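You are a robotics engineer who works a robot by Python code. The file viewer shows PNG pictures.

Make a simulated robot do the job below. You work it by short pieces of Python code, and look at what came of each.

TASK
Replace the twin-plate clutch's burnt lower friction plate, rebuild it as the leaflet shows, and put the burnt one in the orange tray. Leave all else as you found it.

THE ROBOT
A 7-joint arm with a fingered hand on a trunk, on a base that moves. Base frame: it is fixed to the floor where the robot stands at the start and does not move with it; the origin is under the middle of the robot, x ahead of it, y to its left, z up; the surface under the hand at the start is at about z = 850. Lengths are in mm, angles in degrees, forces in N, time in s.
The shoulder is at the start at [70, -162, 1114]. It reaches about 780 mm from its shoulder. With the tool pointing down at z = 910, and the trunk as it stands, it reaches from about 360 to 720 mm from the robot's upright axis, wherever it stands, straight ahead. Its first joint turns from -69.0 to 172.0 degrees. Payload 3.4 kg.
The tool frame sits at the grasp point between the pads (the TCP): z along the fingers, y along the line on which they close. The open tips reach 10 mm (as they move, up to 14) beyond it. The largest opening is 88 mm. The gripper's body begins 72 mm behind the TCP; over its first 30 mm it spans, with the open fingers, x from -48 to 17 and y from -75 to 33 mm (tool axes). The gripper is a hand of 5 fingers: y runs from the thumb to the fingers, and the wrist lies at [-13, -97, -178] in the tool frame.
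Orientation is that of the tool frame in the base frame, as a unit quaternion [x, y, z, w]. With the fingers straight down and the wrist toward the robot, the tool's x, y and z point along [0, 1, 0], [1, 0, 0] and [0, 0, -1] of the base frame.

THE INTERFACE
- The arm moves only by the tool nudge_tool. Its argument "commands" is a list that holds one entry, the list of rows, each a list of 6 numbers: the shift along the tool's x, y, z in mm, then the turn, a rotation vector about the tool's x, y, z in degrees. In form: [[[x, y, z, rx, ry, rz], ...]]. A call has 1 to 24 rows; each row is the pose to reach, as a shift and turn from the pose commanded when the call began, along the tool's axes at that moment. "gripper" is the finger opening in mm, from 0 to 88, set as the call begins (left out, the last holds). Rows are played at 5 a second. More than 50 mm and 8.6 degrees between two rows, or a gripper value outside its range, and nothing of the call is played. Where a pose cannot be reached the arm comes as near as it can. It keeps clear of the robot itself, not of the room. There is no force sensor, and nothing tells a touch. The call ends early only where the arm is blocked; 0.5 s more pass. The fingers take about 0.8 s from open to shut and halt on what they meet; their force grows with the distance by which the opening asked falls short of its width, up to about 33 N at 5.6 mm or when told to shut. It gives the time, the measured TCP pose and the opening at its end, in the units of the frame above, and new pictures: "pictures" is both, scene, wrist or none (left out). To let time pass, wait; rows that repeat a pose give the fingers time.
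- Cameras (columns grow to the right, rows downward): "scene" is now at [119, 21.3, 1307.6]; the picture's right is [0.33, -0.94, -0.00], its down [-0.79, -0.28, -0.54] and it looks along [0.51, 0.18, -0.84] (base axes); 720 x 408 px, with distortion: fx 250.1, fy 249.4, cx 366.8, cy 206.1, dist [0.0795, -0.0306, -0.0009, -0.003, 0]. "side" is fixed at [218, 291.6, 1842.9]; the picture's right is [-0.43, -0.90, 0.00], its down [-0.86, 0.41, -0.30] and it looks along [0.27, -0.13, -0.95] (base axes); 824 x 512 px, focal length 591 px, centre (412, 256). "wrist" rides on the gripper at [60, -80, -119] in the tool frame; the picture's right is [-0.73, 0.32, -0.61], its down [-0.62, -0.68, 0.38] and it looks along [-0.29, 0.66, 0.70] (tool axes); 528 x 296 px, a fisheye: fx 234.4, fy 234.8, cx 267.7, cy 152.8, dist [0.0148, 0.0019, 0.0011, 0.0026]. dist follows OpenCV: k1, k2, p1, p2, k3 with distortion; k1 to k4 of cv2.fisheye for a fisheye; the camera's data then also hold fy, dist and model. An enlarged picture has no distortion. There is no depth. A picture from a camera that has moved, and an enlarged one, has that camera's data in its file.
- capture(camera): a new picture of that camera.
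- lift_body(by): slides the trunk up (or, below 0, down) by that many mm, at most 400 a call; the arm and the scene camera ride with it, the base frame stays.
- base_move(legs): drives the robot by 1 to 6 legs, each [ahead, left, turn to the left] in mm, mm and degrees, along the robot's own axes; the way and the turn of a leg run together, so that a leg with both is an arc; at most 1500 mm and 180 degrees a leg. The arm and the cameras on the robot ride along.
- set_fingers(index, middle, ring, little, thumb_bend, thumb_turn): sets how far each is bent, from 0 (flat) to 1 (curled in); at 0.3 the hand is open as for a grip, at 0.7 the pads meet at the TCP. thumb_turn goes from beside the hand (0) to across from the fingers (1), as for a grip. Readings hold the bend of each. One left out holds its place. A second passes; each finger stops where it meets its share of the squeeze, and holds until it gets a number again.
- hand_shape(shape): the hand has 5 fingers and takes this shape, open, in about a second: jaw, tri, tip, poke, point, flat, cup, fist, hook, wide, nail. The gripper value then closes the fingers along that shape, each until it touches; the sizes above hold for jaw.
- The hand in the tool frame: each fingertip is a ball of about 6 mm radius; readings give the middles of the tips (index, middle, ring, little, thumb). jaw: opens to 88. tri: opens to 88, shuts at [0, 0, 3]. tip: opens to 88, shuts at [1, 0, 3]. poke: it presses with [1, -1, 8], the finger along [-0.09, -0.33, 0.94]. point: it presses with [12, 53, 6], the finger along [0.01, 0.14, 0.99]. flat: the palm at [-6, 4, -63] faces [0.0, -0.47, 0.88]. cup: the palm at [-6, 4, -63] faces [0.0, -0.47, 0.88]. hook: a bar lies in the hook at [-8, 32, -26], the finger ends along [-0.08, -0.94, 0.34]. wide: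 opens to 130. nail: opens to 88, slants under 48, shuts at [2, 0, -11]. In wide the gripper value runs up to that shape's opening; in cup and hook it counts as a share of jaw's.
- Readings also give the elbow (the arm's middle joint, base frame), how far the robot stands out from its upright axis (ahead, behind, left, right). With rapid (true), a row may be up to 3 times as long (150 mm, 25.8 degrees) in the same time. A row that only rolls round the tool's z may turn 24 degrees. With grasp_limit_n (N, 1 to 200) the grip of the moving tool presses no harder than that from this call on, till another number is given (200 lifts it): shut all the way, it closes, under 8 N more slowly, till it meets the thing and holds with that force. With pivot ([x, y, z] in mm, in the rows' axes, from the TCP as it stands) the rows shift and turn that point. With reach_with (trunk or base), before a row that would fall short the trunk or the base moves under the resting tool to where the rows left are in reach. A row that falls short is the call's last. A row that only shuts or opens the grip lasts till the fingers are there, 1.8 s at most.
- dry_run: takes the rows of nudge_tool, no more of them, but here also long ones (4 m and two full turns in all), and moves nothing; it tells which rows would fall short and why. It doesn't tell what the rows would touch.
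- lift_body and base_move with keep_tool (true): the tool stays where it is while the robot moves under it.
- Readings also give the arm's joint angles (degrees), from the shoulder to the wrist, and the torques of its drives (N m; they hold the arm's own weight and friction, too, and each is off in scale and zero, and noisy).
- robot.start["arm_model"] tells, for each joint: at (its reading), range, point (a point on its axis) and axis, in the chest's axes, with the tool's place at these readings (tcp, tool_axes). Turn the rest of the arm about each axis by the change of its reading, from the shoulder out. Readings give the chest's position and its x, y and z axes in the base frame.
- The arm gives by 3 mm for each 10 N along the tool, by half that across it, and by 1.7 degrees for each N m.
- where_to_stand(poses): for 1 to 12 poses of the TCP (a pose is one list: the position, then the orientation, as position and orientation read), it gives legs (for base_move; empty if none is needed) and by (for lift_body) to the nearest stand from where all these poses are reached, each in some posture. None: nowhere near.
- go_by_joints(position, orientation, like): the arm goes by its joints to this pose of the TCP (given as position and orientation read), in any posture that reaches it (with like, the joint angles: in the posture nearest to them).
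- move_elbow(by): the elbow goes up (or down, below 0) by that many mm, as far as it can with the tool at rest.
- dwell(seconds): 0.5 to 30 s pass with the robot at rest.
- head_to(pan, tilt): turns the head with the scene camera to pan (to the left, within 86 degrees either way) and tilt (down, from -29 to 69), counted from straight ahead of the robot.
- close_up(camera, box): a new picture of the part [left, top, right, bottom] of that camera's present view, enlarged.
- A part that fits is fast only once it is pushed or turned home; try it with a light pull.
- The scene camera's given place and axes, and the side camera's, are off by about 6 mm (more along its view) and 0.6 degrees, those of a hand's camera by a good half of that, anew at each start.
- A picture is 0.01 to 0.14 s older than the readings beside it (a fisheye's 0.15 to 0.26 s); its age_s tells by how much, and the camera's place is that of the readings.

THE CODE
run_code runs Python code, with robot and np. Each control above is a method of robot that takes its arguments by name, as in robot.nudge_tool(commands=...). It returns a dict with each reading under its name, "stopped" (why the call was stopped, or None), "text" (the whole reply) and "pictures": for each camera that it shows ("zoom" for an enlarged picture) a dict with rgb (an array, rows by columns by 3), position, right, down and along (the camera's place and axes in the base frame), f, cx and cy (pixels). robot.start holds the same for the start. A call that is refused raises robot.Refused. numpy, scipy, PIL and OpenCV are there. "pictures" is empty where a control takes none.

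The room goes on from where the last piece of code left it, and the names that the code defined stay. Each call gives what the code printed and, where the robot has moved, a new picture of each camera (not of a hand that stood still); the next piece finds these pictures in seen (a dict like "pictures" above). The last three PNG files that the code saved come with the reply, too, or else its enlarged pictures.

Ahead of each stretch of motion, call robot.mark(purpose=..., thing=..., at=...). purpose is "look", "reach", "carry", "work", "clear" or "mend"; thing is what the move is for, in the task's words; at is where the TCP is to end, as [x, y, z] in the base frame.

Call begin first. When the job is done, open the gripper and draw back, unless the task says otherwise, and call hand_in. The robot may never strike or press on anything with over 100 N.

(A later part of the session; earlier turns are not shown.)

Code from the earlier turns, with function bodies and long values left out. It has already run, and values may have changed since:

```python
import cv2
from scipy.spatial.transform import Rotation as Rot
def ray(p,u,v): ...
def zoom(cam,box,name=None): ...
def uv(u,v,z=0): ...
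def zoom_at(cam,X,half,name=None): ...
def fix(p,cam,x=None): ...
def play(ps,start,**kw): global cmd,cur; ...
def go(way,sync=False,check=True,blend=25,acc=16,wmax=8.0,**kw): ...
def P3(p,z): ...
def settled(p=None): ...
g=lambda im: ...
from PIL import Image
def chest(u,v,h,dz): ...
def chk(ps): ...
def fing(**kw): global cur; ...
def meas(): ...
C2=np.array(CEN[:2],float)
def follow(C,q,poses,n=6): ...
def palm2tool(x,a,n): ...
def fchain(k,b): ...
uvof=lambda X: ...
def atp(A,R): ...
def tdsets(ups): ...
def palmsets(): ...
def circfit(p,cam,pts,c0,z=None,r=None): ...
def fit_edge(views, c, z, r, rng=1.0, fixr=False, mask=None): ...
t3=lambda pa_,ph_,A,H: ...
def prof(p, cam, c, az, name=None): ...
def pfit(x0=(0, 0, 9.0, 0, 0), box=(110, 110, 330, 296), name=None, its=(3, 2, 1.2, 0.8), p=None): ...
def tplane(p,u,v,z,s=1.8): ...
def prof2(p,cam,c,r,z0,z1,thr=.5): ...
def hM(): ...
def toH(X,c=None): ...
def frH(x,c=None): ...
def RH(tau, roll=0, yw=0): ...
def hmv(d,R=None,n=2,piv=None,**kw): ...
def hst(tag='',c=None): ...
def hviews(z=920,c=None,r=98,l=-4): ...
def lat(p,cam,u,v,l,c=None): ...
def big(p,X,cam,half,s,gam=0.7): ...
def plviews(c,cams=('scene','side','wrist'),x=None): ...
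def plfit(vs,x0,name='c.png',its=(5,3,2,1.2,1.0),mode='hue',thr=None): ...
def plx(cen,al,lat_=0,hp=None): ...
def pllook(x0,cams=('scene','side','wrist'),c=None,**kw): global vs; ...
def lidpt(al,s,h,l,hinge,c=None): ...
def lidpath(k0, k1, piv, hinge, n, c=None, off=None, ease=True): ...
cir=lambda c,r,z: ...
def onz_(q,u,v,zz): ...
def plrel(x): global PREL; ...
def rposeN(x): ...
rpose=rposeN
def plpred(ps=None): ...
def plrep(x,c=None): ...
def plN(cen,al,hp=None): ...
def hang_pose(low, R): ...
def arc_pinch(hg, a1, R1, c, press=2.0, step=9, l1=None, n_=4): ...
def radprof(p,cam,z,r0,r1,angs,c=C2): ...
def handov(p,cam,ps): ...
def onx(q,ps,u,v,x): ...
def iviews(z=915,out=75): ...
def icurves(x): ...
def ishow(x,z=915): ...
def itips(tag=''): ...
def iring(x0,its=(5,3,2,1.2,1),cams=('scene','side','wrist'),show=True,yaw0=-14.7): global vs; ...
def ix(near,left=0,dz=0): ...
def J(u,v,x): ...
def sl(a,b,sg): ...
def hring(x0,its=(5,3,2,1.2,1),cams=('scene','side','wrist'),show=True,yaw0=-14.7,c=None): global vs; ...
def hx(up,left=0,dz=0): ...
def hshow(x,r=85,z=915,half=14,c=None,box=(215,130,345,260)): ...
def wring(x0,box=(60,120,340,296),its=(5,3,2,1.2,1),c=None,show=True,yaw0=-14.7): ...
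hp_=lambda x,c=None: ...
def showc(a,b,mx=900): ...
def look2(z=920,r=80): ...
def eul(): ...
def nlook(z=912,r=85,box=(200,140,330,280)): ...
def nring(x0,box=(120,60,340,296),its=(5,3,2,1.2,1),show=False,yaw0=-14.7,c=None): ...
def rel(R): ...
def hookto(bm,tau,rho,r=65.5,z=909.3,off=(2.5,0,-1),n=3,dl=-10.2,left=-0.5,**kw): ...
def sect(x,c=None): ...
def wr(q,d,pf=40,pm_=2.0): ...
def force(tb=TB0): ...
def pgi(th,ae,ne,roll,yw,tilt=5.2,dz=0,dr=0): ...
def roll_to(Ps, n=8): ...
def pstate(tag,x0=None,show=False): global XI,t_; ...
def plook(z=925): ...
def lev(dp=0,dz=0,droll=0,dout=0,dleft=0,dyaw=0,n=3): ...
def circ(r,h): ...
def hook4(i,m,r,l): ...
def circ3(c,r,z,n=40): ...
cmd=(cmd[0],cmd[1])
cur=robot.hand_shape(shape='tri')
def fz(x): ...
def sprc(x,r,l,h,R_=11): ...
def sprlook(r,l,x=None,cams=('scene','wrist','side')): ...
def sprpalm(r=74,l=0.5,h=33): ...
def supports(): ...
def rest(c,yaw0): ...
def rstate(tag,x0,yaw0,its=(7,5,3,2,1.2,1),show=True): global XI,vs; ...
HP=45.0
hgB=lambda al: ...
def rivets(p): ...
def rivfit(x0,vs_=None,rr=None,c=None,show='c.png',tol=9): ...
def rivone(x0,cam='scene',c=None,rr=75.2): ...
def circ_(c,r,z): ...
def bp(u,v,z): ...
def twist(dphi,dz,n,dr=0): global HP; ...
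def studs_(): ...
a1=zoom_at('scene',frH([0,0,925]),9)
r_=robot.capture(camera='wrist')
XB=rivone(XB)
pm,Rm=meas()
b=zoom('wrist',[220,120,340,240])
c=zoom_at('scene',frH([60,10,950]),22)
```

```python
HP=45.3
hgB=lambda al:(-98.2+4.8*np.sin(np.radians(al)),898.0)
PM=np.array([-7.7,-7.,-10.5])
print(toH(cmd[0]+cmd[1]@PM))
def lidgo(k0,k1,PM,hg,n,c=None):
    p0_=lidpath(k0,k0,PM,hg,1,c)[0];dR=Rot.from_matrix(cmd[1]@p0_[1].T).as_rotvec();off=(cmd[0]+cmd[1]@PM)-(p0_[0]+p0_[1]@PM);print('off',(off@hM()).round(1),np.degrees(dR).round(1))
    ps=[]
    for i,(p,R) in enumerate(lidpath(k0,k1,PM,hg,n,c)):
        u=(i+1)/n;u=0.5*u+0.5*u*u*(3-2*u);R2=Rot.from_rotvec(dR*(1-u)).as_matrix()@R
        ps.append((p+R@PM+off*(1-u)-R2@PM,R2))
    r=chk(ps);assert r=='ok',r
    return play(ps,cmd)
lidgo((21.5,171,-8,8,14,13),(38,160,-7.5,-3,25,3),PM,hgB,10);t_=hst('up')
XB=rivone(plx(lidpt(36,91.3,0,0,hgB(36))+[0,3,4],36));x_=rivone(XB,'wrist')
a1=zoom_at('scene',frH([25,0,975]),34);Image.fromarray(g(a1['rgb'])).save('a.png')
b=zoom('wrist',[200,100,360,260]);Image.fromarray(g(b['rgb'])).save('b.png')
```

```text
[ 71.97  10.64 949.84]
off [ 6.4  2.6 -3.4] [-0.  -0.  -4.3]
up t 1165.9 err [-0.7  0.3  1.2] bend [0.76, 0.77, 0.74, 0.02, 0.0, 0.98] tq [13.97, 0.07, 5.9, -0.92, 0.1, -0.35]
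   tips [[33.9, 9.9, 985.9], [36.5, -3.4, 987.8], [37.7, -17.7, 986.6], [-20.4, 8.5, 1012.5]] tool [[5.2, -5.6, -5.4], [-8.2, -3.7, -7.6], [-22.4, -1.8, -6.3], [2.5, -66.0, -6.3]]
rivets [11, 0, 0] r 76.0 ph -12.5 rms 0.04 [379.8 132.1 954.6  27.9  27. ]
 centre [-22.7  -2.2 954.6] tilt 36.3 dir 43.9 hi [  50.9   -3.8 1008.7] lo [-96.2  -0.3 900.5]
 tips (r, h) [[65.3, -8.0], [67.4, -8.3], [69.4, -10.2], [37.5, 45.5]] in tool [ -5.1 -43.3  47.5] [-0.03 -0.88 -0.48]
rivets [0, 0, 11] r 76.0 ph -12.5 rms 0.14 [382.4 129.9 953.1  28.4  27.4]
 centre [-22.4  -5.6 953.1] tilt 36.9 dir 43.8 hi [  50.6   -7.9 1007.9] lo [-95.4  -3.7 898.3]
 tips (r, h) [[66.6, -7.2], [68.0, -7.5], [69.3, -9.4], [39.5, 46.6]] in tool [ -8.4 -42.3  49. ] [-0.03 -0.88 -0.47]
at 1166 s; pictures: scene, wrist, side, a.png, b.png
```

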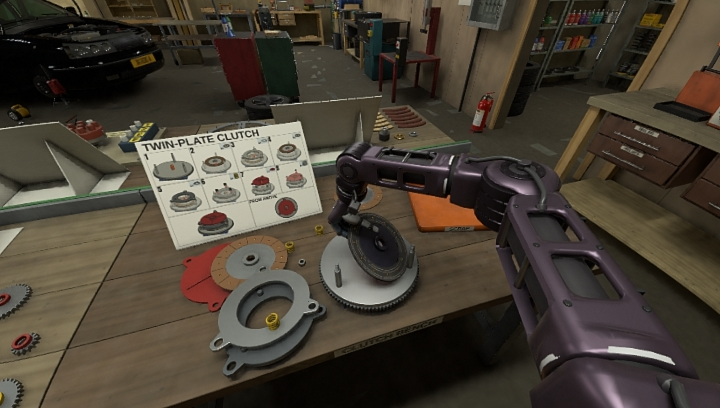

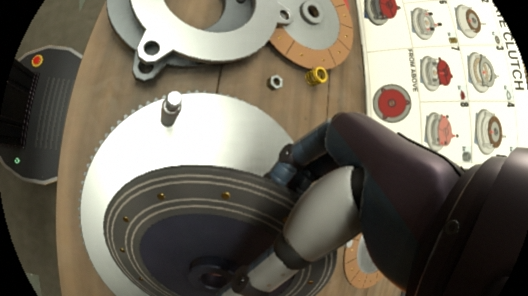

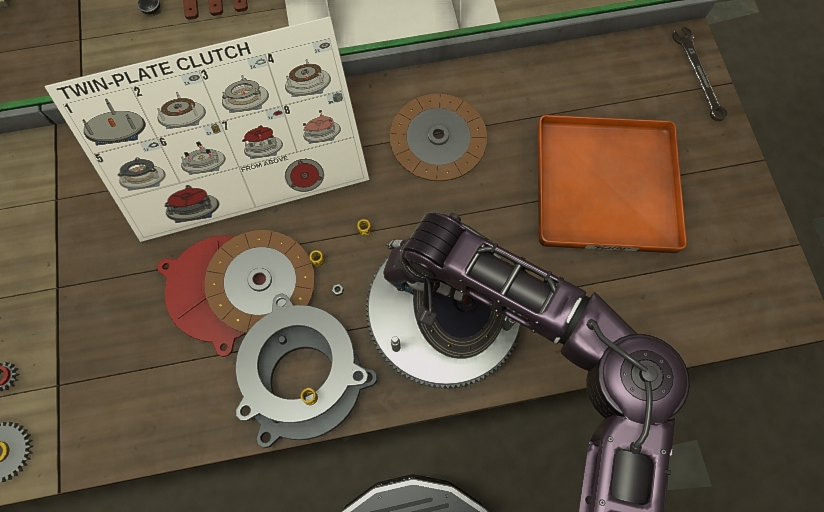

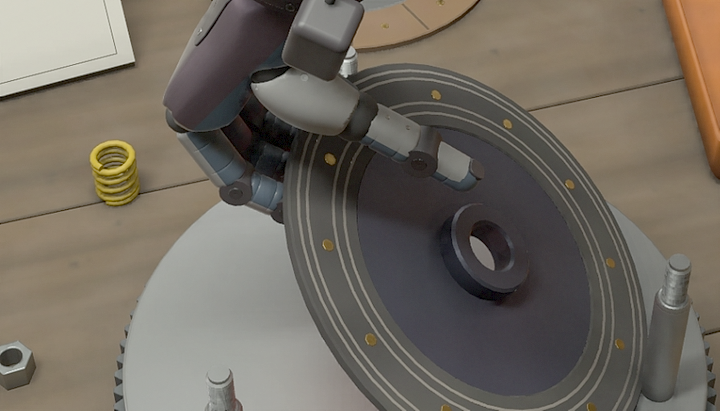

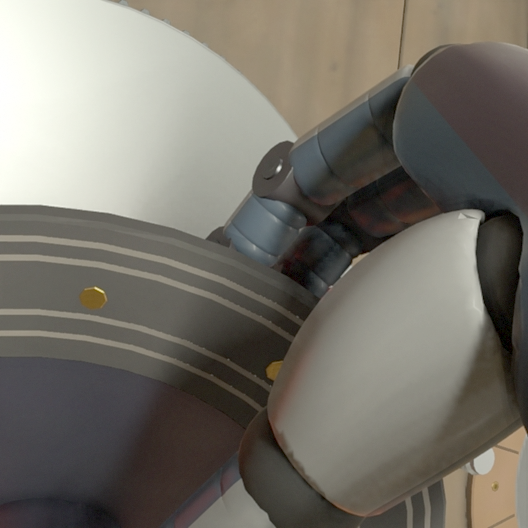

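```python
PM=np.array([-8,-3.7,-7.5])
lidgo((36.6,159,-7.5,-3.4,25,3),(60,148,-6,-9,24,0),PM,hgB,10);t_=hst('up')
XB=rivone(plN(lidpt(59,91.3,0,-3,hgB(59))+[0,3,3],59))
cc,R=rpose(XB);assert abs(np.degrees(np.arccos(R[2,2]))-59)<6
robot.mark(purpose='reach',thing='burnt friction plate (pinch its faces)',at=[float(x) for x in cmd[0]])
fing(thumb_bend=0.95,thumb_turn=1.0)
cur=robot.dwell(seconds=1.0)
t_=hst('pinch')
XB=rivone(plN(rpose(XB)[0],60,HP-6))
b=zoom('wrist',[200,100,360,260]);Image.fromarray(g(b['rgb'])).save('b.png')
a1=zoom_at('scene',frH([-30,0,990]),34);Image.fromarray(g(a1['rgb'])).save('a.png')
```

```text
off [ 0.4 -0.1 -0.3] [0. 0. 0.]
up t 1168.6 err [ 0.3 -1.1  1.5] bend [0.77, 0.78, 0.74, 0.02, 0.0, 0.98] tq [12.86, -1.59, 5.95, -1.07, 0.09, -0.05]
   tips [[-16.4, 1.7, 1024.0], [-15.9, -11.4, 1027.3], [-13.2, -24.5, 1022.8], [-71.9, 0.2, 1049.0]] tool [[3.8, -5.1, -6.1], [-9.3, -6.0, -9.3], [-22.4, -1.8, -6.3], [2.5, -66.0, -6.3]]
rivets [3, 0, 0] r 76.0 ph -16.7 rms 0.0 [359.9 109.1 982.4 -34.4 -28.5  22.7]
 centre [-53.   -4.2 982.4] tilt 63.0 dir 39.6 hi [ -11.8   -8.4 1063.7] lo [-94.2  -0.4 901. ]
 tips (r, h) [[54.2, -13.1], [57.2, -13.3], [57.2, -18.8], [50.8, 47.3]] in tool [ -2.2 -21.7  46.9] [ 0.09 -0.99 -0.05]
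1170.8 bend [0.73, 0.75, 0.74, 0.02, 0.64, 1.0] tips [[6.6, 2.3, -1.4], [-8.4, 0.9, -6.4], [-22.4, -1.8, -6.3], [2.0, -9.6, 1.2]] None
pinch t 1171.8 err [-0.3 -1.   0.9] bend [0.73, 0.75, 0.74, 0.02, 0.64, 1.0] tq [13.73, -1.33, 6.48, -1.02, 0.27, 0.38]
   tips [[-12.1, 4.6, 1016.1], [-11.3, -10.4, 1021.2], [-13.8, -24.4, 1022.2], [-24.0, -0.0, 1018.6]] tool [[6.6, 2.3, -1.4], [-8.4, 0.9, -6.4], [-22.4, -1.8, -6.3], [2.0, -9.6, 1.2]]
rivets [6, 0, 0] r 76.0 ph 12.3 rms 0.21 [365.2 113.3 976.2 -21.5 -14.9  16.2]
 centre [-46.3  -5.1 976.2] tilt 58.2 dir 34.8 hi [   1.   -13.5 1053.8] lo [-93.6   3.7 898.6]
 tips (r, h) [[53.1, -6.1], [56.9, -6.4], [59.2, -6.0], [48.0, 4.5]] in tool [ -3.1 -12.5  49. ] [ 0.16 -0.98 -0.14]
at 1172 s; pictures: scene, wrist, side, b.png, a.png
```

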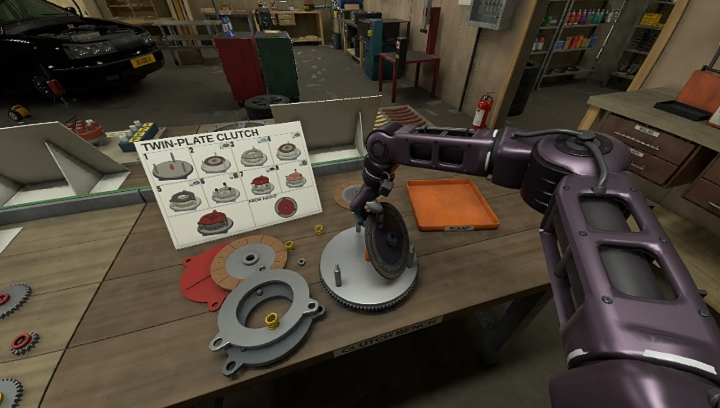

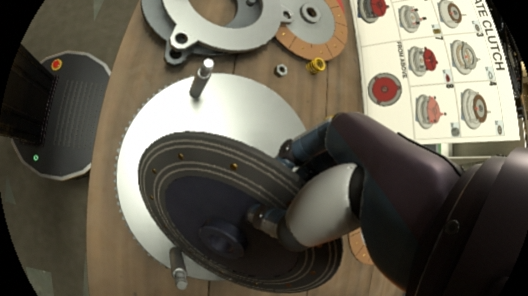

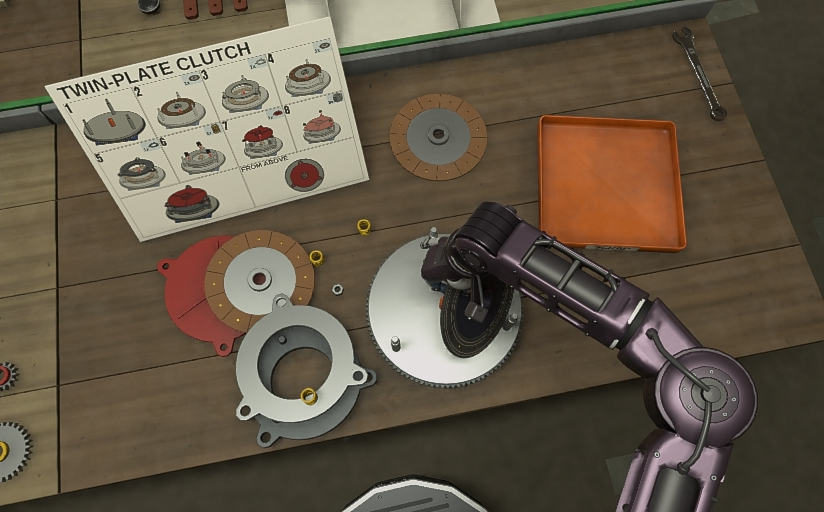

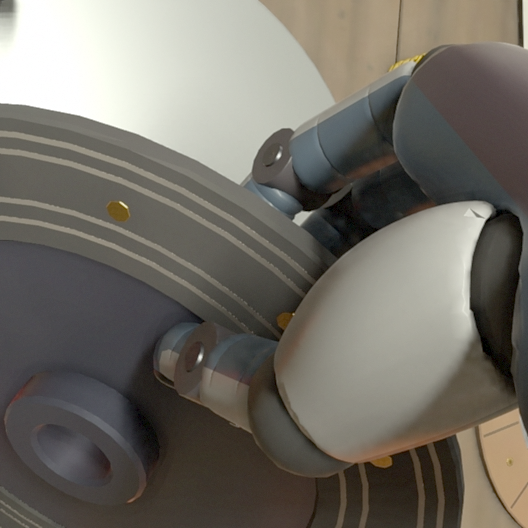

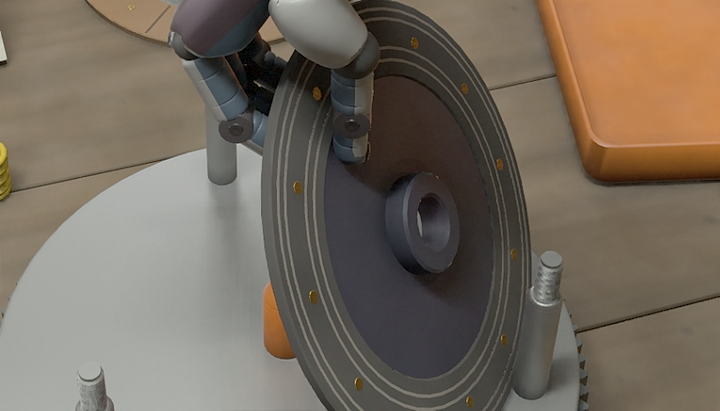

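```python
zt=zoom('side',[520,100,710,265]);Image.fromarray(cv2.resize(g(zt['rgb']),None,fx=1.6,fy=1.6,interpolation=cv2.INTER_CUBIC)).save('a.png')
zs=zoom('scene',[395,165,515,240]);Image.fromarray(cv2.resize(g(zs['rgb']),None,fx=1.6,fy=1.6,interpolation=cv2.INTER_CUBIC)).save('b.png')
print(zt['rgb'].shape,zs['rgb'].shape,uvof([699.9,8]),uvof([480,-235]),uvof(C2))
zp=zoom('scene',[300,240,440,330]);Image.fromarray(cv2.resize(g(zp['rgb']),None,fx=1.6,fy=1.6,interpolation=cv2.INTER_CUBIC)).save('c.png')
```

```text
(512, 824, 3) (411, 720, 3) (176.4, 677.0) (-112.3, 522.2) (240.2, 346.2)
at 1172 s; pictures: a.png, b.png, c.png
```

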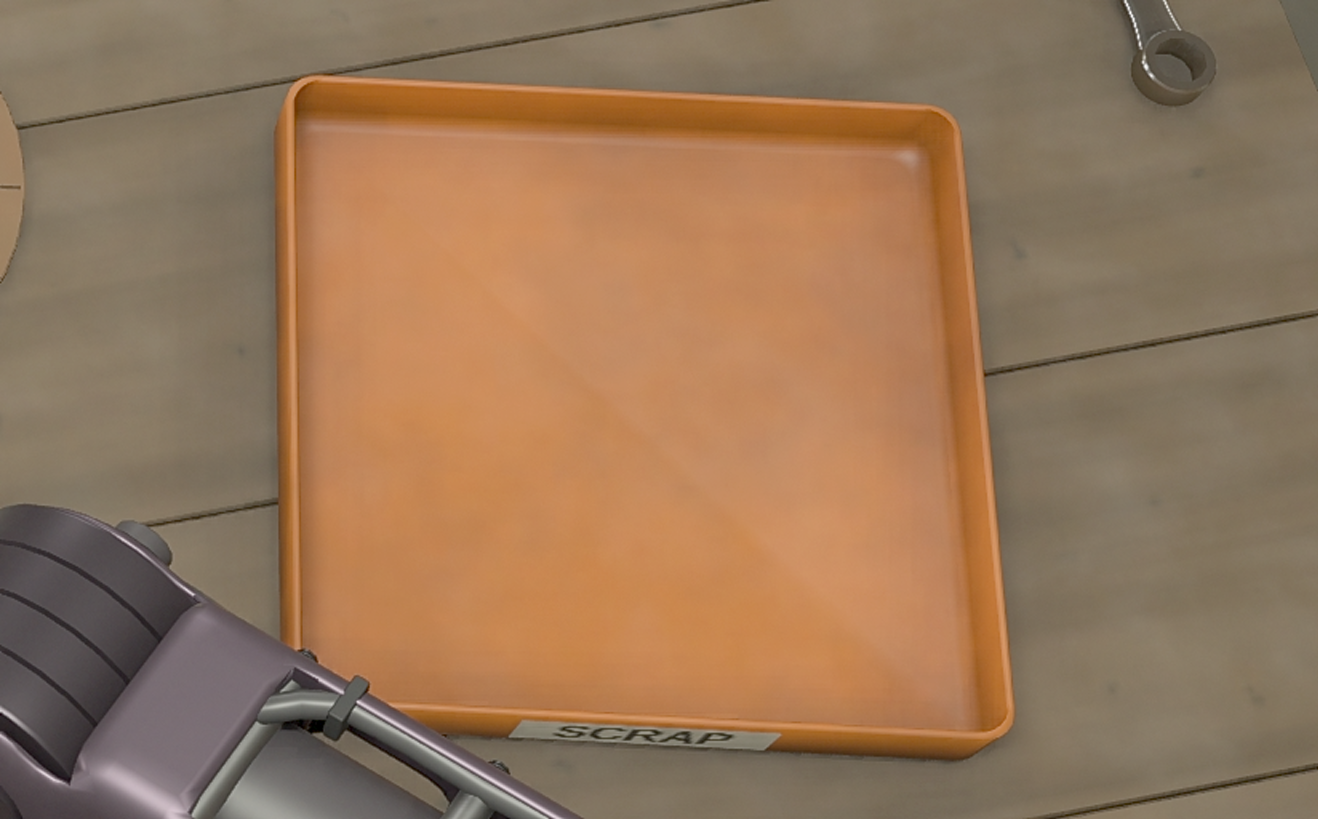

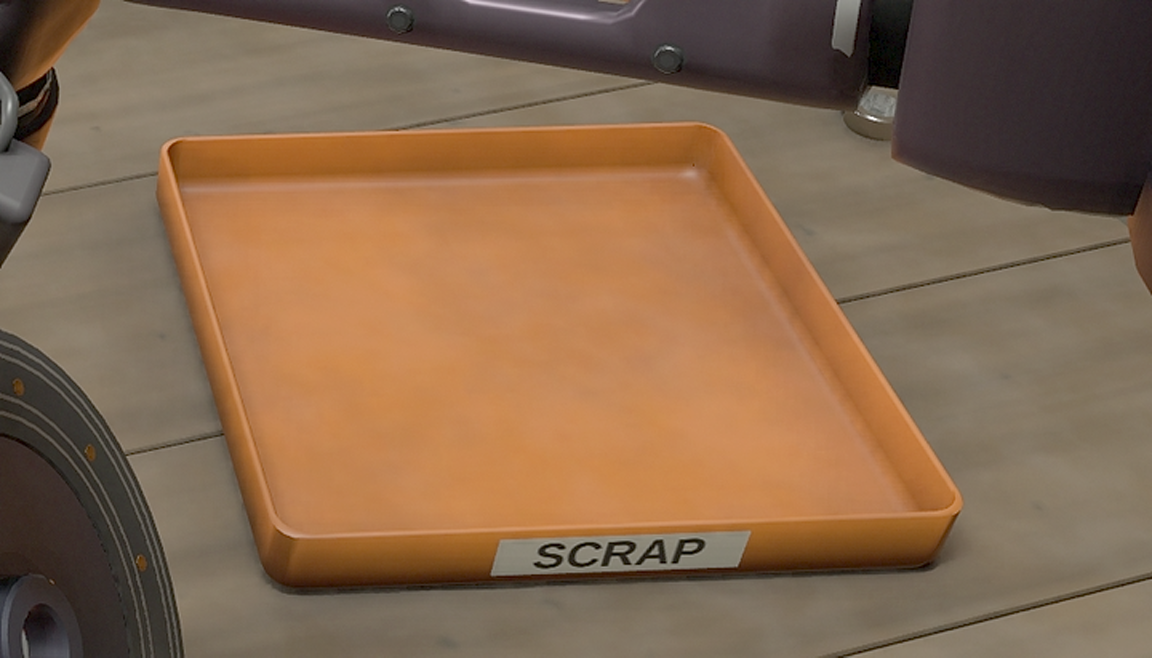

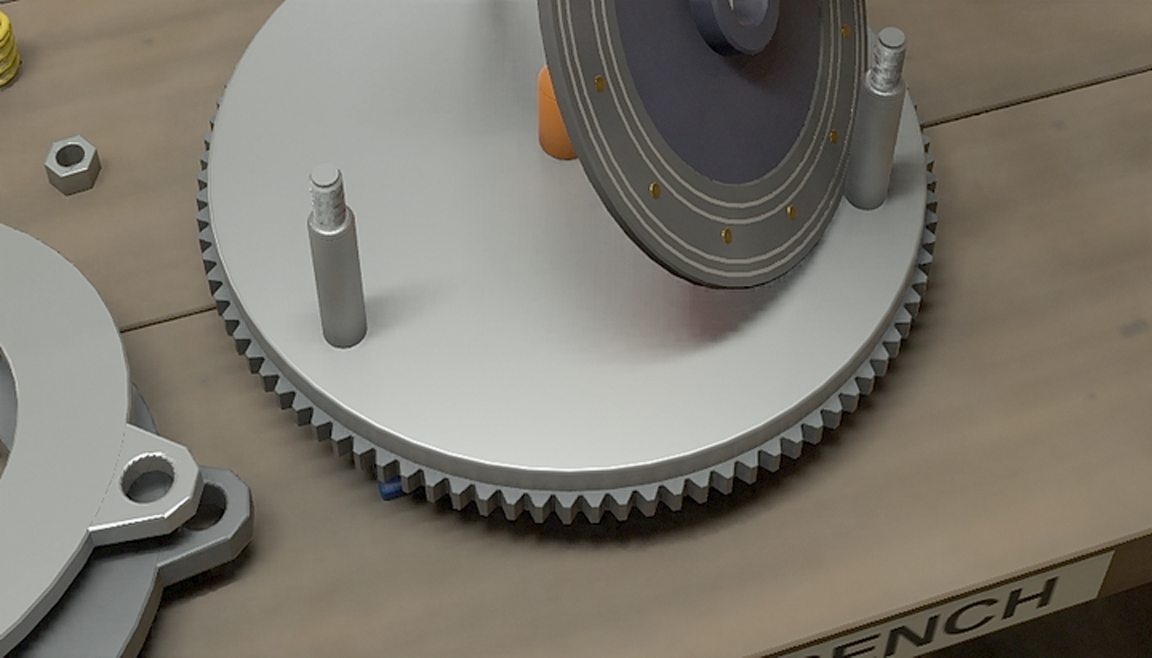

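```python
qa=fix(zt,'side');qb=fix(zs,'scene')
def X2(l1,l2):
    a,b=np.array(l1,float);c,d=np.array(l2,float);t=np.linalg.solve(np.c_[b-a,c-d],c-a);return a+t[0]*(b-a)
La={'far':((330,77),(920,105)),'right':((958,135),(1011,700)),'near':((420,706),(975,733)),'left':((291,110),(296,630))}
Lb={'far':((190,139),(690,123)),'right':((730,140),(955,492)),'near':((310,536),(935,512)),'left':((166,160),(272,510))}
TC=[]
for s1,s2 in(('far','left'),('far','right'),('near','right'),('near','left')):
    A=X2(La[s1],La[s2])/1.6;B=X2(Lb[s1],Lb[s2])/1.6;o1,d1=ray(qa,*A);o2,d2=ray(qb,*B)
    t=np.linalg.lstsq(np.c_[d1,-d2],o2-o1,rcond=None)[0];P=(o1+t[0]*d1+o2+t[1]*d2)/2
    Pz=o1+d1*(878-o1[2])/d1[2];TC.append(Pz);print(s1,s2,P.round(1),np.linalg.norm(o1+t[0]*d1-o2-t[1]*d2).round(1),Pz.round(1))
TC=np.array(TC);TRC=TC.mean(0)[:2];print(TRC,[np.linalg.norm(TC[i]-TC[i-1]).round(1) for i in range(4)],[np.degrees(np.arctan2(*(TC[i]-TC[i-1])[1::-1])).round(1) for i in range(4)])
o,d=ray(qb,600/1.6,580/1.6);F=o+d*(850.5-o[2])/d[2];o,d=ray(qb,600/1.6,525/1.6);print(F,[(o+d*(z-o[2])/d[2]).round(1) for z in(870,875,880,885)])
HP0=HP;qn0=np.array(cur['joint angles'])
for hp in (-27,18,63):
    HP=hp;pp=[(lidpt(al,s,-6,0,(-112,854),TRC),RH(ta)) for al,s,ta in((88,143,22),(60,143,24),(30,160,22),(5,182,5))]
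    for (u_,v_) in((300,-62),(240,-62),(180,-62),(100,-62),(100,-120)):
        r=follow(chest(u_,v_,-13.5,100),qn0,[pp[0]]+pp,3);print(hp,u_,v_,[x[0] for x in r],end=' | ')
    print()
for hp in (-15,0,20,45):
    HP=hp;cS=np.array([699.9,8]);pp=[(lidpt(al,s,-6,0,(-91,851),cS),RH(ta)) for al,s,ta in((3,190,10),(3,190,19),(30,160,24),(60,143,24),(88,150,22))]
    for (u_,v_) in((400,-62),(300,-62),(240,-62),(180,-62)):
      for dz in(100,0):
        r=follow(chest(u_,v_,-13.5,dz),qn0,[pp[0]]+pp,3);print(hp,u_,dz,[x[0] for x in r],end=' | ')
    print()
HP=HP0
```

```text
far left [ 644.6 -175.3  879. ] 1.1 [ 644.7 -176.2  878. ]
far right [ 525.  -392.5  879. ] 0.2 [ 525.4 -393.1  878. ]
near right [ 308.5 -272.8  879.2] 1.4 [ 308.1 -274.   878. ]
near left [426.6 -54.8 880.9] 0.2 [427.3 -55.7 878. ]
[ 476.38 -224.76] [np.float64(248.5), np.float64(247.5), np.float64(247.8), np.float64(248.7)] [np.float64(-29.0), np.float64(-118.8), np.float64(151.3), np.float64(61.3)]
[ 369.95 -162.3   850.5 ] [array([ 378.3, -165. ,  870. ]), array([ 375.3, -160.2,  875. ]), array([ 372.2, -155.4,  880. ]), array([ 369.2, -150.6,  885. ])]
-27 300 -62 [15, 17, -40, -40] | -27 240 -62 [16, 17, 21, 29] | -27 180 -62 [16, 18, 21, 29] | -27 100 -62 [18, 18, 21, 28] | -27 100 -120 [19, 19, -40, -40] | 
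18 300 -62 [14, 14, -44, -44] | 18 240 -62 [16, 17, 19, 25] | 18 180 -62 [18, 19, 22, 29] | 18 100 -62 [21, 21, 23, 31] | 18 100 -120 [21, 19, -46, -46] | 
63 300 -62 [-54, -55, -53, -49] | 63 240 -62 [-58, -13, -17, -13] | 63 180 -62 [5, 8, 13, 19] | 63 100 -62 [12, 14, 18, 23] | 63 100 -120 [-5, -3, -48, -45] | 
-15 400 100 [-38, -37, -37, -37, -38] | -15 400 0 [-47, -47, -47, -47, -51] | -15 300 100 [-42, -42, -41, -41, -43] | -15 300 0 [-47, -47, -47, -47, -49] | -15 240 100 [-34, -46, -46, -46, -46] | -15 240 0 [-47, -47, -47, -47, -51] | -15 180 100 [-42, -41, -36, -36, -41] | -15 180 0 [-47, -47, -47, -47, -50] | 
0 400 100 [-47, -47, -47, -47, -47] | 0 400 0 [-47, -47, -47, -47, -51] | 0 300 100 [-48, -46, -46, -46, -46] | 0 300 0 [-47, -47, -47, -47, -51] | 0 240 100 [-44, -43, -43, -43, -43] | 0 240 0 [-47, -47, -47, -47, -51] | 0 180 100 [-35, -38, -38, -38, -40] | 0 180 0 [-47, -47, -47, -47, -50] | 
20 400 100 [-47, -47, -47, -47, -48] | 20 400 0 [-47, -47, -47, -47, -51] | 20 300 100 [-47, -47, -47, -47, -47] | 20 300 0 [-47, -47, -47, -47, -52] | 20 240 100 [-47, -47, -47, -47, -47] | 20 240 0 [-47, -47, -47, -47, -51] | 20 180 100 [-45, -44, -44, -44, -44] | 20 180 0 [-47, -47, -47, -47, -49] | 
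45 400 100 [-47, -47, -47, -47, -48] | 45 400 0 [-48, -47, -47, -48, -51] | 45 300 100 [-47, -47, -47, -47, -48] | 45 300 0 [-48, -47, -47, -48, -51] | 45 240 100 [-47, -47, -47, -47, -48] | 45 240 0 [-48, -47, -47, -48, -50] | 45 180 100 [-47, -47, -47, -47, -48] | 45 180 0 [-47, -47, -47, -47, -49] |
at 1172 s; pictures: none, as the robot has not moved
```

```python
PP=np.array([0,-4.,-1.]);pc=toH(cmd[0]+cmd[1]@PP);hg=np.array([-93.5,2.5,898.]);d=pc-hg;L_=np.linalg.norm(d);hd=d[:2]/np.linalg.norm(d[:2]);a0=np.degrees(np.arctan2(d[2],np.linalg.norm(d[:2])));print(pc,L_,a0)
R_=RH(22)
way=[(frH(hg+np.r_[hd*L_*np.cos(np.radians(a)),L_*np.sin(np.radians(a))])-R_@PP,R_,9,4) for a in(a0+8,a0+16,a0+22)]
way.append((frH(hg+np.r_[hd*22,L_+12])-R_@PP,R_,5))
robot.mark(purpose='carry',thing='burnt friction plate',at=[float(TRC[0])+60,float(TRC[1])+20,868.])
ok=go(way,acc=4);t_=hst('hang')
XB=rivone(plN(frH(hg+np.r_[hd*14,103]),82,hp=HP-9),'wrist');print(plrel(XB))
XB2=pllook(XB,mode='lum',its=(4,3,2,1.2,1))
b=zoom('wrist',[160,100,360,296]);Image.fromarray(g(b['rgb'])).save('b.png')
```

```text
[ -17.76   -1.   1017.36] 141.39966576184108 57.575845807321556
t 1175.0 tcp [ 345.37  102.27 1050.06] yaw 45.6 tilt [-14.87 -15.2 ] err [ 0.24 -0.04  1.09] (end [-0.03 -0.91  0.93] ) gap 0.0 q [107.2, 52.2, -107.9, 93.1, 105.4, -71.2, -21.2] tq [13.25, -2.03, 7.0, -1.01, 0.18, -0.01, -0.04]
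hang t 1175.0 err [-0.3 -0.4  1. ] bend [0.73, 0.75, 0.75, 0.02, 0.64, 1.0] tq [13.25, -2.03, 7.0, -1.01, 0.18, -0.01]
   tips [[-67.1, 7.4, 1051.6], [-65.5, -7.7, 1057.1], [-67.8, -21.5, 1058.0], [-78.6, 3.1, 1052.0]] tool [[6.3, 0.7, -2.0], [-8.8, 0.0, -7.7], [-22.6, -2.5, -7.6], [2.1, -10.2, 1.9]]
rivets [0, 0, 4] r 76.0 ph -2.8 rms 2.8 [332.1  98.7 996.5 -23.1 -16.5   3. ]
 centre [-79.9   8.2 996.5] tilt 83.9 dir 35.6 hi [ -70.4    6.5 1087.3] lo [-89.5   9.6 905.7]
 tips (r, h) [[56.1, -6.8], [63.5, -10.3], [68.6, -10.3], [55.6, 3.8]] in tool [ 7.3  9.3 53.9] [ 0.17 -0.95  0.27]
(array([ 7.26,  9.29, 53.89]), array([ 0.17, -0.95,  0.27]))
plate [  333.3    97.2  1001.8 -4812.4 -3605.8   760.9] 770 0.42
 centre [ -80.1    6.2 1001.8] tilt 82.8 dir 36.8 hi [ -68.8    4.9 1092.3] lo [-91.5   8.  911.2]
 tips (r, h) [[51.1, -6.4], [58.2, -9.4], [63.3, -9.1], [50.2, 4.4]] in tool [ 5.3  7.1 49.1] [ 0.15 -0.96  0.25]
at 1175 s; pictures: scene, wrist, side, b.png
```

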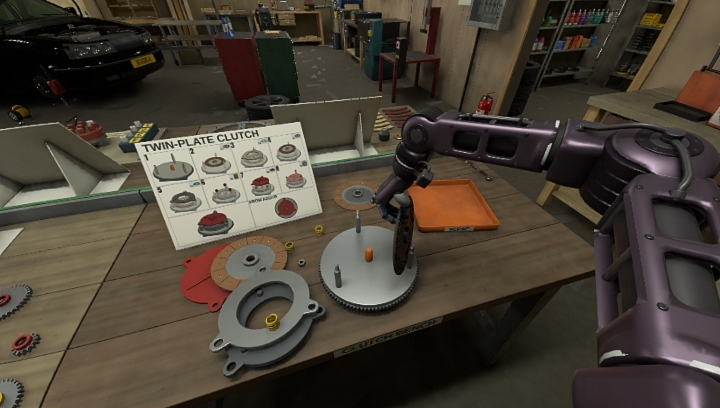

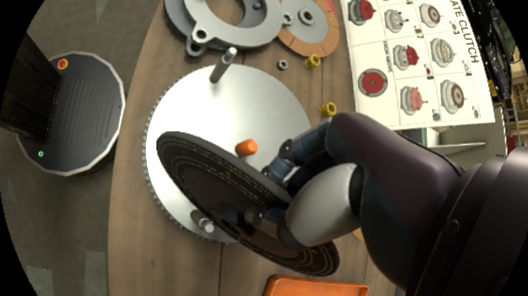

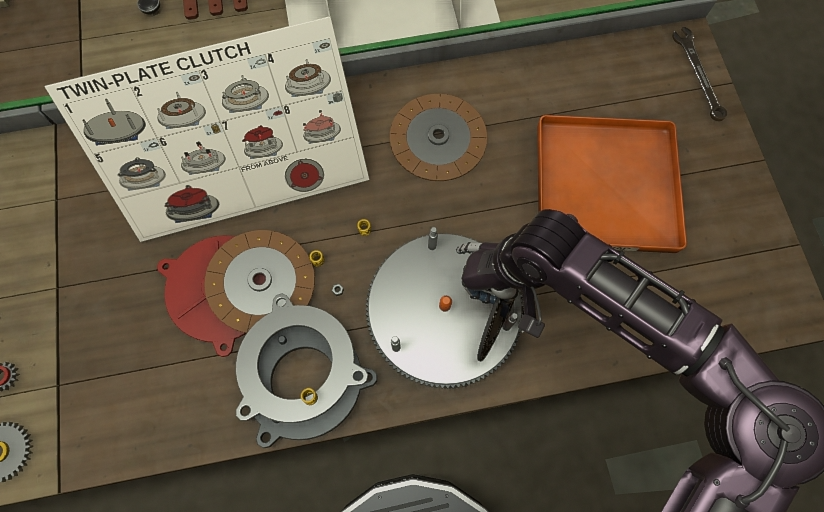

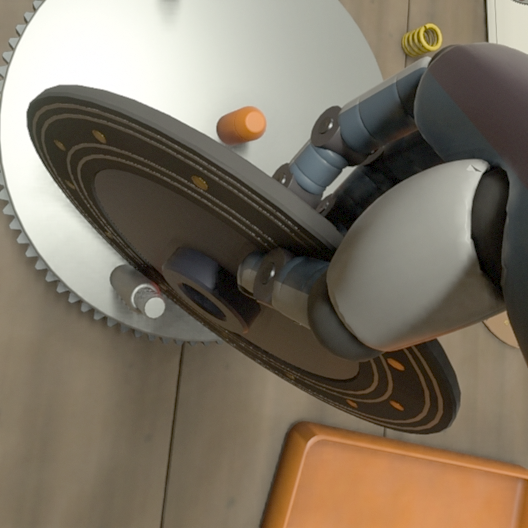

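```python
print(plrel(XB2))
ok=go([(cmd[0]+hM()@[14,0,30],cmd[1],12,10),(cmd[0]+hM()@[30,-10,85],cmd[1],16)],acc=5)
x_=pllook(plpred(),('wrist',),name=None,mode='lum',its=(5,3,2,1));plrel(x_);print(PREL)
assert PREL[0][2]<55
xy=np.array(cur['robot x, y, heading']);print(xy,uvof(xy))
d=uv(190,-66)[:2]-xy[:2];h=np.radians(xy[2]);leg=[float(d@[np.cos(h),np.sin(h)]),float(d@[-np.sin(h),np.cos(h)]),0.];print(leg)
cur=robot.base_move(legs=[leg]);print(cur['stopped'],cur['robot x, y, heading'],uvof(np.array(cur['robot x, y, heading'])))
cmd=settled();print(cmd[0])
x_=pllook(plpred(),('wrist',),mode='lum',its=(5,3,2,1));plrel(x_);print(PREL)
```

```text
(array([ 5.28,  7.11, 49.1 ]), array([ 0.15, -0.96,  0.25]))
t 1177.1 tcp [ 373.85  116.05 1136.37] yaw 45.4 tilt [-14.82 -15.4 ] err [ 0.52 -0.55  2.39] (end [0.37 0.1  0.83] ) gap 0.0 q [122.4, 41.7, -118.4, 81.5, 120.3, -74.8, -26.4] tq [14.57, -4.06, 6.56, -2.05, 0.31, 0.19, 0.02]
plate [ 362.   110.7 1082.7 -793.3 -527.7  162.6] 140 0.31
 centre [ -50.4   -4.6 1082.7] tilt 80.3 dir 33.6 hi [ -35.3   -7.8 1172.7] lo [-65.4  -1.8 992.7]
 tips (r, h) [[53.3, -7.2], [60.5, -3.9], [60.1, -13.3], [55.2, 5.2]] in tool [ 4.7  8.4 53.6] [ 0.2  -0.96  0.2 ]
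(array([ 4.68,  8.37, 53.6 ]), array([ 0.2 , -0.96,  0.2 ]))
[-89.9 434.1 -13.5] (399.4, -191.8)
[124.29122212861463, -210.70046093394146, 0.0]
None [-15.2, 201.5, -13.5] (191.8, -63.3)
[ 442.62 -114.23 1137.94]
plate [  432.8  -124.2  1080.7 -1512.3  -966.2   324.2] 106 0.27
 centre [-167.6 -220.2 1080.7] tilt 79.8 dir 32.6 hi [-151.8 -223.8 1170.6] lo [-183.5 -216.9  990.9]
 tips (r, h) [[59.6, -5.8], [64.8, -3.8], [66.9, -8.9], [59.6, 5.8]] in tool [ 1.   8.5 58.1] [ 0.22 -0.96  0.2 ]
(array([ 0.97,  8.54, 58.05]), array([ 0.22, -0.96,  0.2 ]))
at 1179 s; pictures: scene, wrist, side, c.png
```

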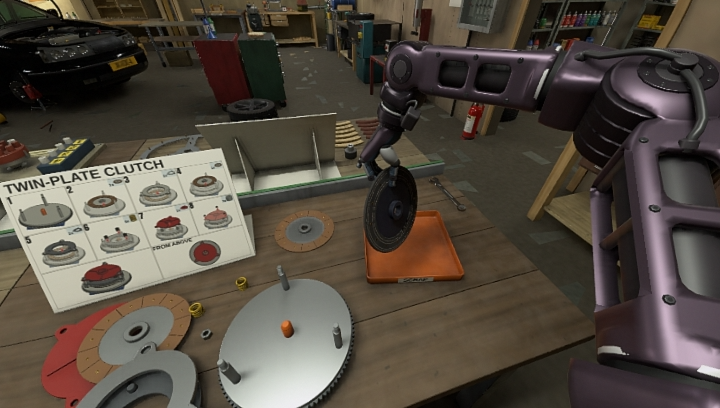

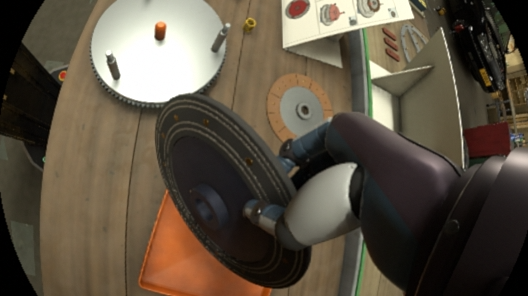

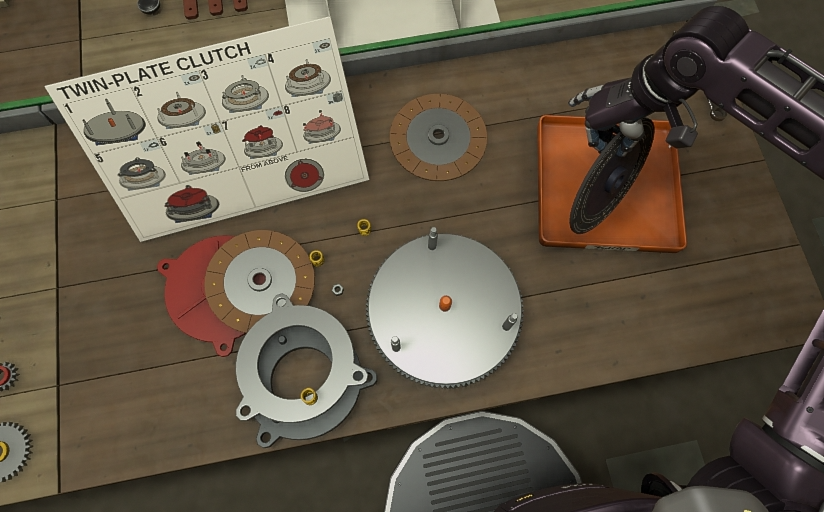

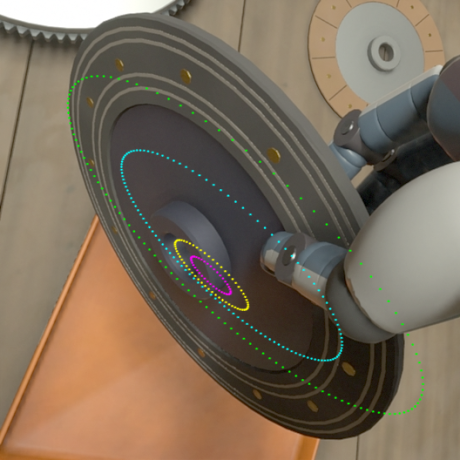

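```python
x0=plN(plpred()[:3]+[0,0,4],80,hp=18)
x1=pllook(x0,mode='lum',its=(14,10,7,5,3,2,1.2),c=TRC)
x2=rivone(x1,'scene',c=TRC);x3=rivone(x1,'wrist',c=TRC)
t_=hst('carry',TRC)
```

```text
plate [     422.6     -115.1     1085.5 -2691007.   -977490.4   885838.5] 949 0.26
 centre [  40.1  115.4 1085.5] tilt 72.8 dir 20.0 hi [  64.5  103.9 1172.7] lo [ 15.8 127.2 998.2]
 tips (r, h) [[55.8, -3.8], [63.9, -4.6], [68.5, -12.3], [55.4, 6.7]] in tool [14.6  6.1 53.8] [ 0.41 -0.91  0.05]
rivets [8, 0, 0] r 76.0 ph 9.2 rms 0.09 [     420.      -112.6     1089.5 -2662715.5  -962089.    849417.5]
 centre [  40.   119.  1089.5] tilt 73.3 dir 19.9 hi [  63.9  107.9 1176.9] lo [  16.4  130.4 1002. ]
 tips (r, h) [[52.4, -7.0], [61.4, -7.8], [66.7, -15.5], [52.5, 3.6]] in tool [18.2  4.6 50.1] [ 0.41 -0.91  0.06]
rivets [0, 0, 10] r 76.0 ph 9.0 rms 0.06 [     421.2     -115.      1087.3 -2481438.1  -872020.1   803615.8]
 centre [  39.2  116.4 1087.3] tilt 73.0 dir 19.4 hi [  63.3  105.  1174.6] lo [  15.3  128.2 1000. ]
 tips (r, h) [[54.3, -5.8], [62.6, -6.7], [67.4, -14.5], [54.1, 4.8]] in tool [15.7  4.7 52.4] [ 0.42 -0.91  0.05]
carry t 1179.0 err [-0.1 -0.8 -0.2] bend [0.72, 0.75, 0.74, 0.0, 0.65, 0.99] tq [13.56, -2.48, 6.46, -2.77, 0.27, 0.05]
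   tips [[58.6, 107.4, 1137.6], [54.2, 92.1, 1143.5], [56.0, 78.1, 1142.0], [46.8, 106.5, 1140.1]] tool [[6.4, 3.7, -1.4], [-8.9, -2.6, -5.1], [-22.9, -0.4, -4.4], [5.5, -8.2, 0.7]]
at 1179 s; pictures: none, as the robot has not moved
```

```python
nrm=lambda x:np.r_[x[:3],50*np.array(x[3:6])/np.linalg.norm(x[3:6])]
XB=nrm(x3);plrel(XB);R_=cmd[1].copy()
HP=16.2
P_=hang_pose(frH([-101,0,860],TRC),R_)
ok=go([(P_+[12,14,75],R_,24,45),(P_,R_,10)],acc=4)
XB=nrm(rivone(plpred(),'scene',c=TRC));x3=nrm(rivone(XB,'wrist',c=TRC));t_=hst('hover',TRC)
a1=zoom_at('scene',frH([-80,0,920],TRC),45);Image.fromarray(g(a1['rgb'])).save('a.png')
a2=zoom_at('side',frH([-80,0,920],TRC),75);Image.fromarray(g(a2['rgb'])).save('b.png')
```

```text
t 1182.8 tcp [ 429.26 -248.05  996.26] yaw 45.4 tilt [-14.97 -15.35] err [ 2.85 -3.92 -1.49] (end [ 1.1  -5.27 -1.24] ) gap 0.0 q [104.2, 51.6, -119.0, 69.3, 116.1, -66.4, -48.8] tq [13.64, -3.2, 6.26, -1.94, 0.42, -0.12, -0.02]
rivets [3, 0, 0] r 76.0 ph 8.9 rms 0.0 [ 406.2 -244.3  948.3  -44.9  -16.1   14.9]
 centre [-72.8   0.8 948.3] tilt 72.7 dir 19.7 hi [ -45.7    2.2 1035.5] lo [-99.9  -1.  861.2]
 tips (r, h) [[50.3, -5.5], [61.4, -5.8], [67.0, -13.5], [52.1, 5.6]] in tool [18.9  6.5 49.2] [ 0.41 -0.91  0.05]
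rivets [0, 0, 8] r 76.0 ph 8.8 rms 0.08 [ 407.9 -248.7  945.6  -49.9  -17.2   16.1]
 centre [-72.4  -3.9 945.6] tilt 73.1 dir 19.0 hi [ -45.9   -2.6 1033. ] lo [-99.   -4.8 858.3]
 tips (r, h) [[52.7, -4.9], [62.4, -5.4], [67.0, -13.3], [54.0, 6.1]] in tool [14.6  5.7 52.4] [ 0.43 -0.9   0.05]
hover t 1182.8 err [ 0.6 -5.  -1.4] bend [0.72, 0.75, 0.74, 0.0, 0.65, 0.99] tq [13.64, -3.2, 6.26, -1.94, 0.42, -0.12]
   tips [[-52.4, -1.8, 994.6], [-48.9, -17.6, 1002.1], [-40.5, -29.0, 1000.6], [-62.3, -8.7, 998.8]] tool [[6.7, 4.5, 0.1], [-8.9, -2.6, -5.1], [-22.9, -0.4, -4.4], [5.5, -8.2, 0.7]]
at 1183 s; pictures: scene, wrist, side, a.png, b.png
```

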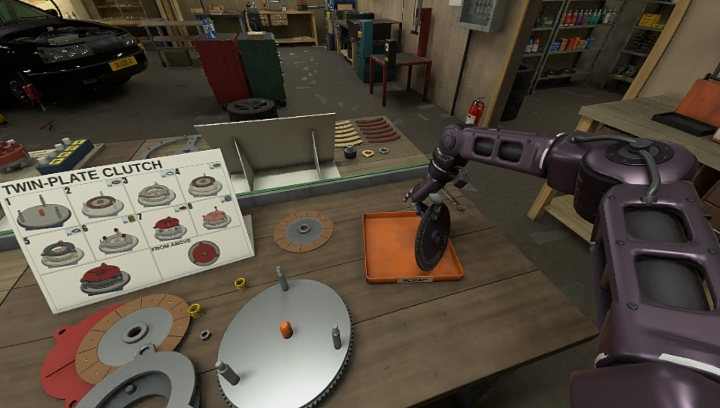

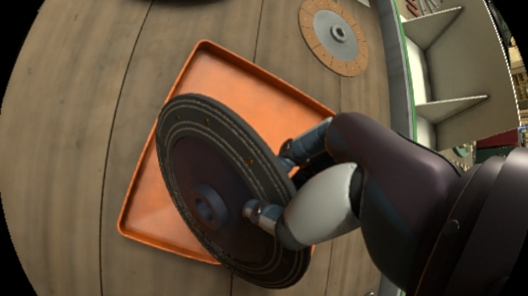

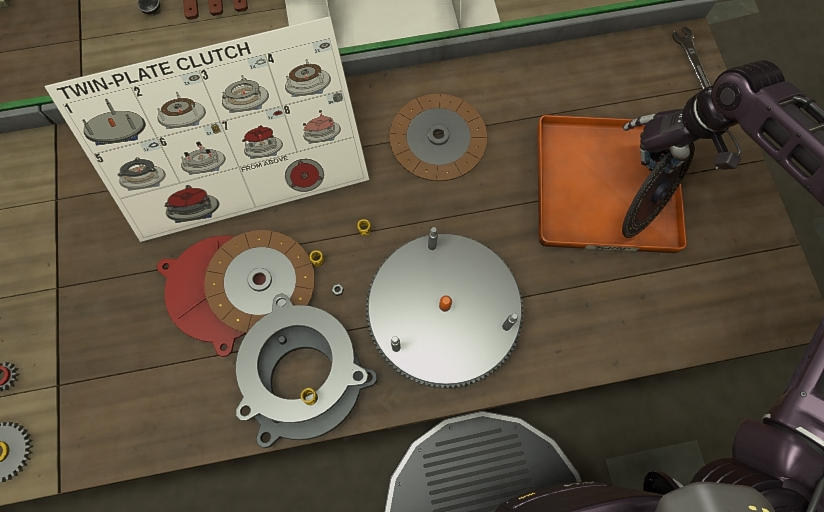

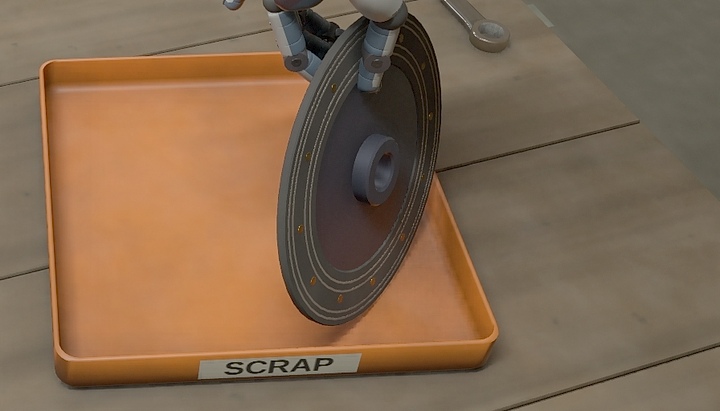

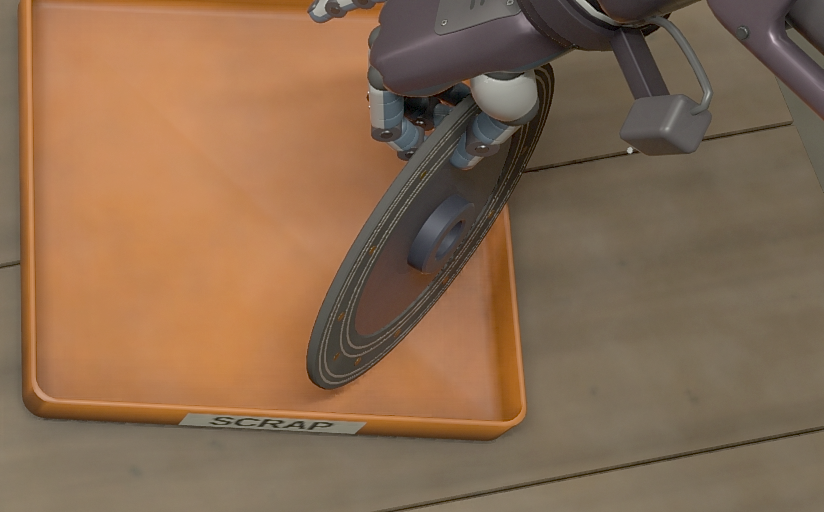

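```python
PP=np.array([4,-3.5,0.])
ok=go([(cmd[0]+hM()@[-8,4,-6.5],cmd[1],5)],acc=4)
ok=go(arc_pinch((-108,0,852.8),48,RH(25,0,7),TRC,step=12,l1=3),acc=5)
XB=nrm(rivone(plN(lidpt(48,91.3,0,0,(-108,857),TRC),48),'scene',c=TRC));x3=nrm(rivone(XB,'wrist',c=TRC));t_=hst('lean',TRC)
a1=zoom_at('scene',frH([-50,0,900],TRC),45);Image.fromarray(g(a1['rgb'])).save('a.png')
a2=zoom_at('side',frH([-50,0,900],TRC),75);Image.fromarray(g(a2['rgb'])).save('b.png')
```

```text
t 1183.6 tcp [ 421.9  -244.07  994.84] yaw 45.4 tilt [-14.95 -15.51] err [ 4.29 -1.55  3.59] (end [ 3.5  -0.18  3.06] ) gap 0.0 q [106.1, 52.6, -121.9, 72.3, 116.6, -64.6, -47.8] tq [8.67, -1.22, 2.17, -0.83, 0.0, -0.65, 0.05]
t 1185.9 tcp [ 472.35 -232.92  960.77] yaw 23.4 tilt [-22.69  -9.67] err [ 2.3  -5.72  1.05] (end [ 0.95 -5.4  -0.22] ) gap 0.0 q [98.6, 40.3, -122.4, 56.9, 116.6, -61.6, -27.8] tq [13.99, -1.5, 4.98, -1.78, 0.24, 0.43, 0.0]
rivets [7, 0, 0] r 76.0 ph -1.2 rms 0.34 [ 426.9 -231.3  924.3  -69.8    3.5   70.6]
 centre [-49.3   7.5 924.3] tilt 44.7 dir -2.9 hi [ 11.9 -13.8 988.5] lo [-110.7   28.5  860. ]
 tips (r, h) [[57.8, -8.1], [64.0, -8.8], [70.1, -10.3], [54.1, 0.6]] in tool [ 19.1 -21.1  49.8] [ 0.31 -0.88 -0.37]
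rivets [0, 0, 9] r 76.0 ph -1.6 rms 0.32 [ 429.7 -235.1  922.1  -36.     2.4   35.8]
 centre [-47.7   3.1 922.1] tilt 45.2 dir -3.8 hi [ 12.6 -19.3 986.9] lo [-108.2   25.   857.3]
 tips (r, h) [[57.8, -4.9], [63.2, -5.7], [68.6, -7.4], [53.9, 3.8]] in tool [ 14.4 -19.2  51.3] [ 0.33 -0.87 -0.36]
lean t 1185.9 err [ 0.  -5.8  0.4] bend [0.72, 0.74, 0.74, 0.0, 0.65, 0.99] tq [13.99, -1.5, 4.98, -1.78, 0.24, 0.43]
   tips [[-2.7, 0.5, 958.7], [-2.0, -13.4, 963.0], [-2.9, -27.7, 964.6], [-12.3, -1.6, 962.7]] tool [[6.3, 5.0, -0.8], [-7.6, 2.2, -4.2], [-21.6, -0.9, -4.6], [5.4, -5.5, -0.2]]
at 1186 s; pictures: scene, wrist, side, a.png, b.png
```

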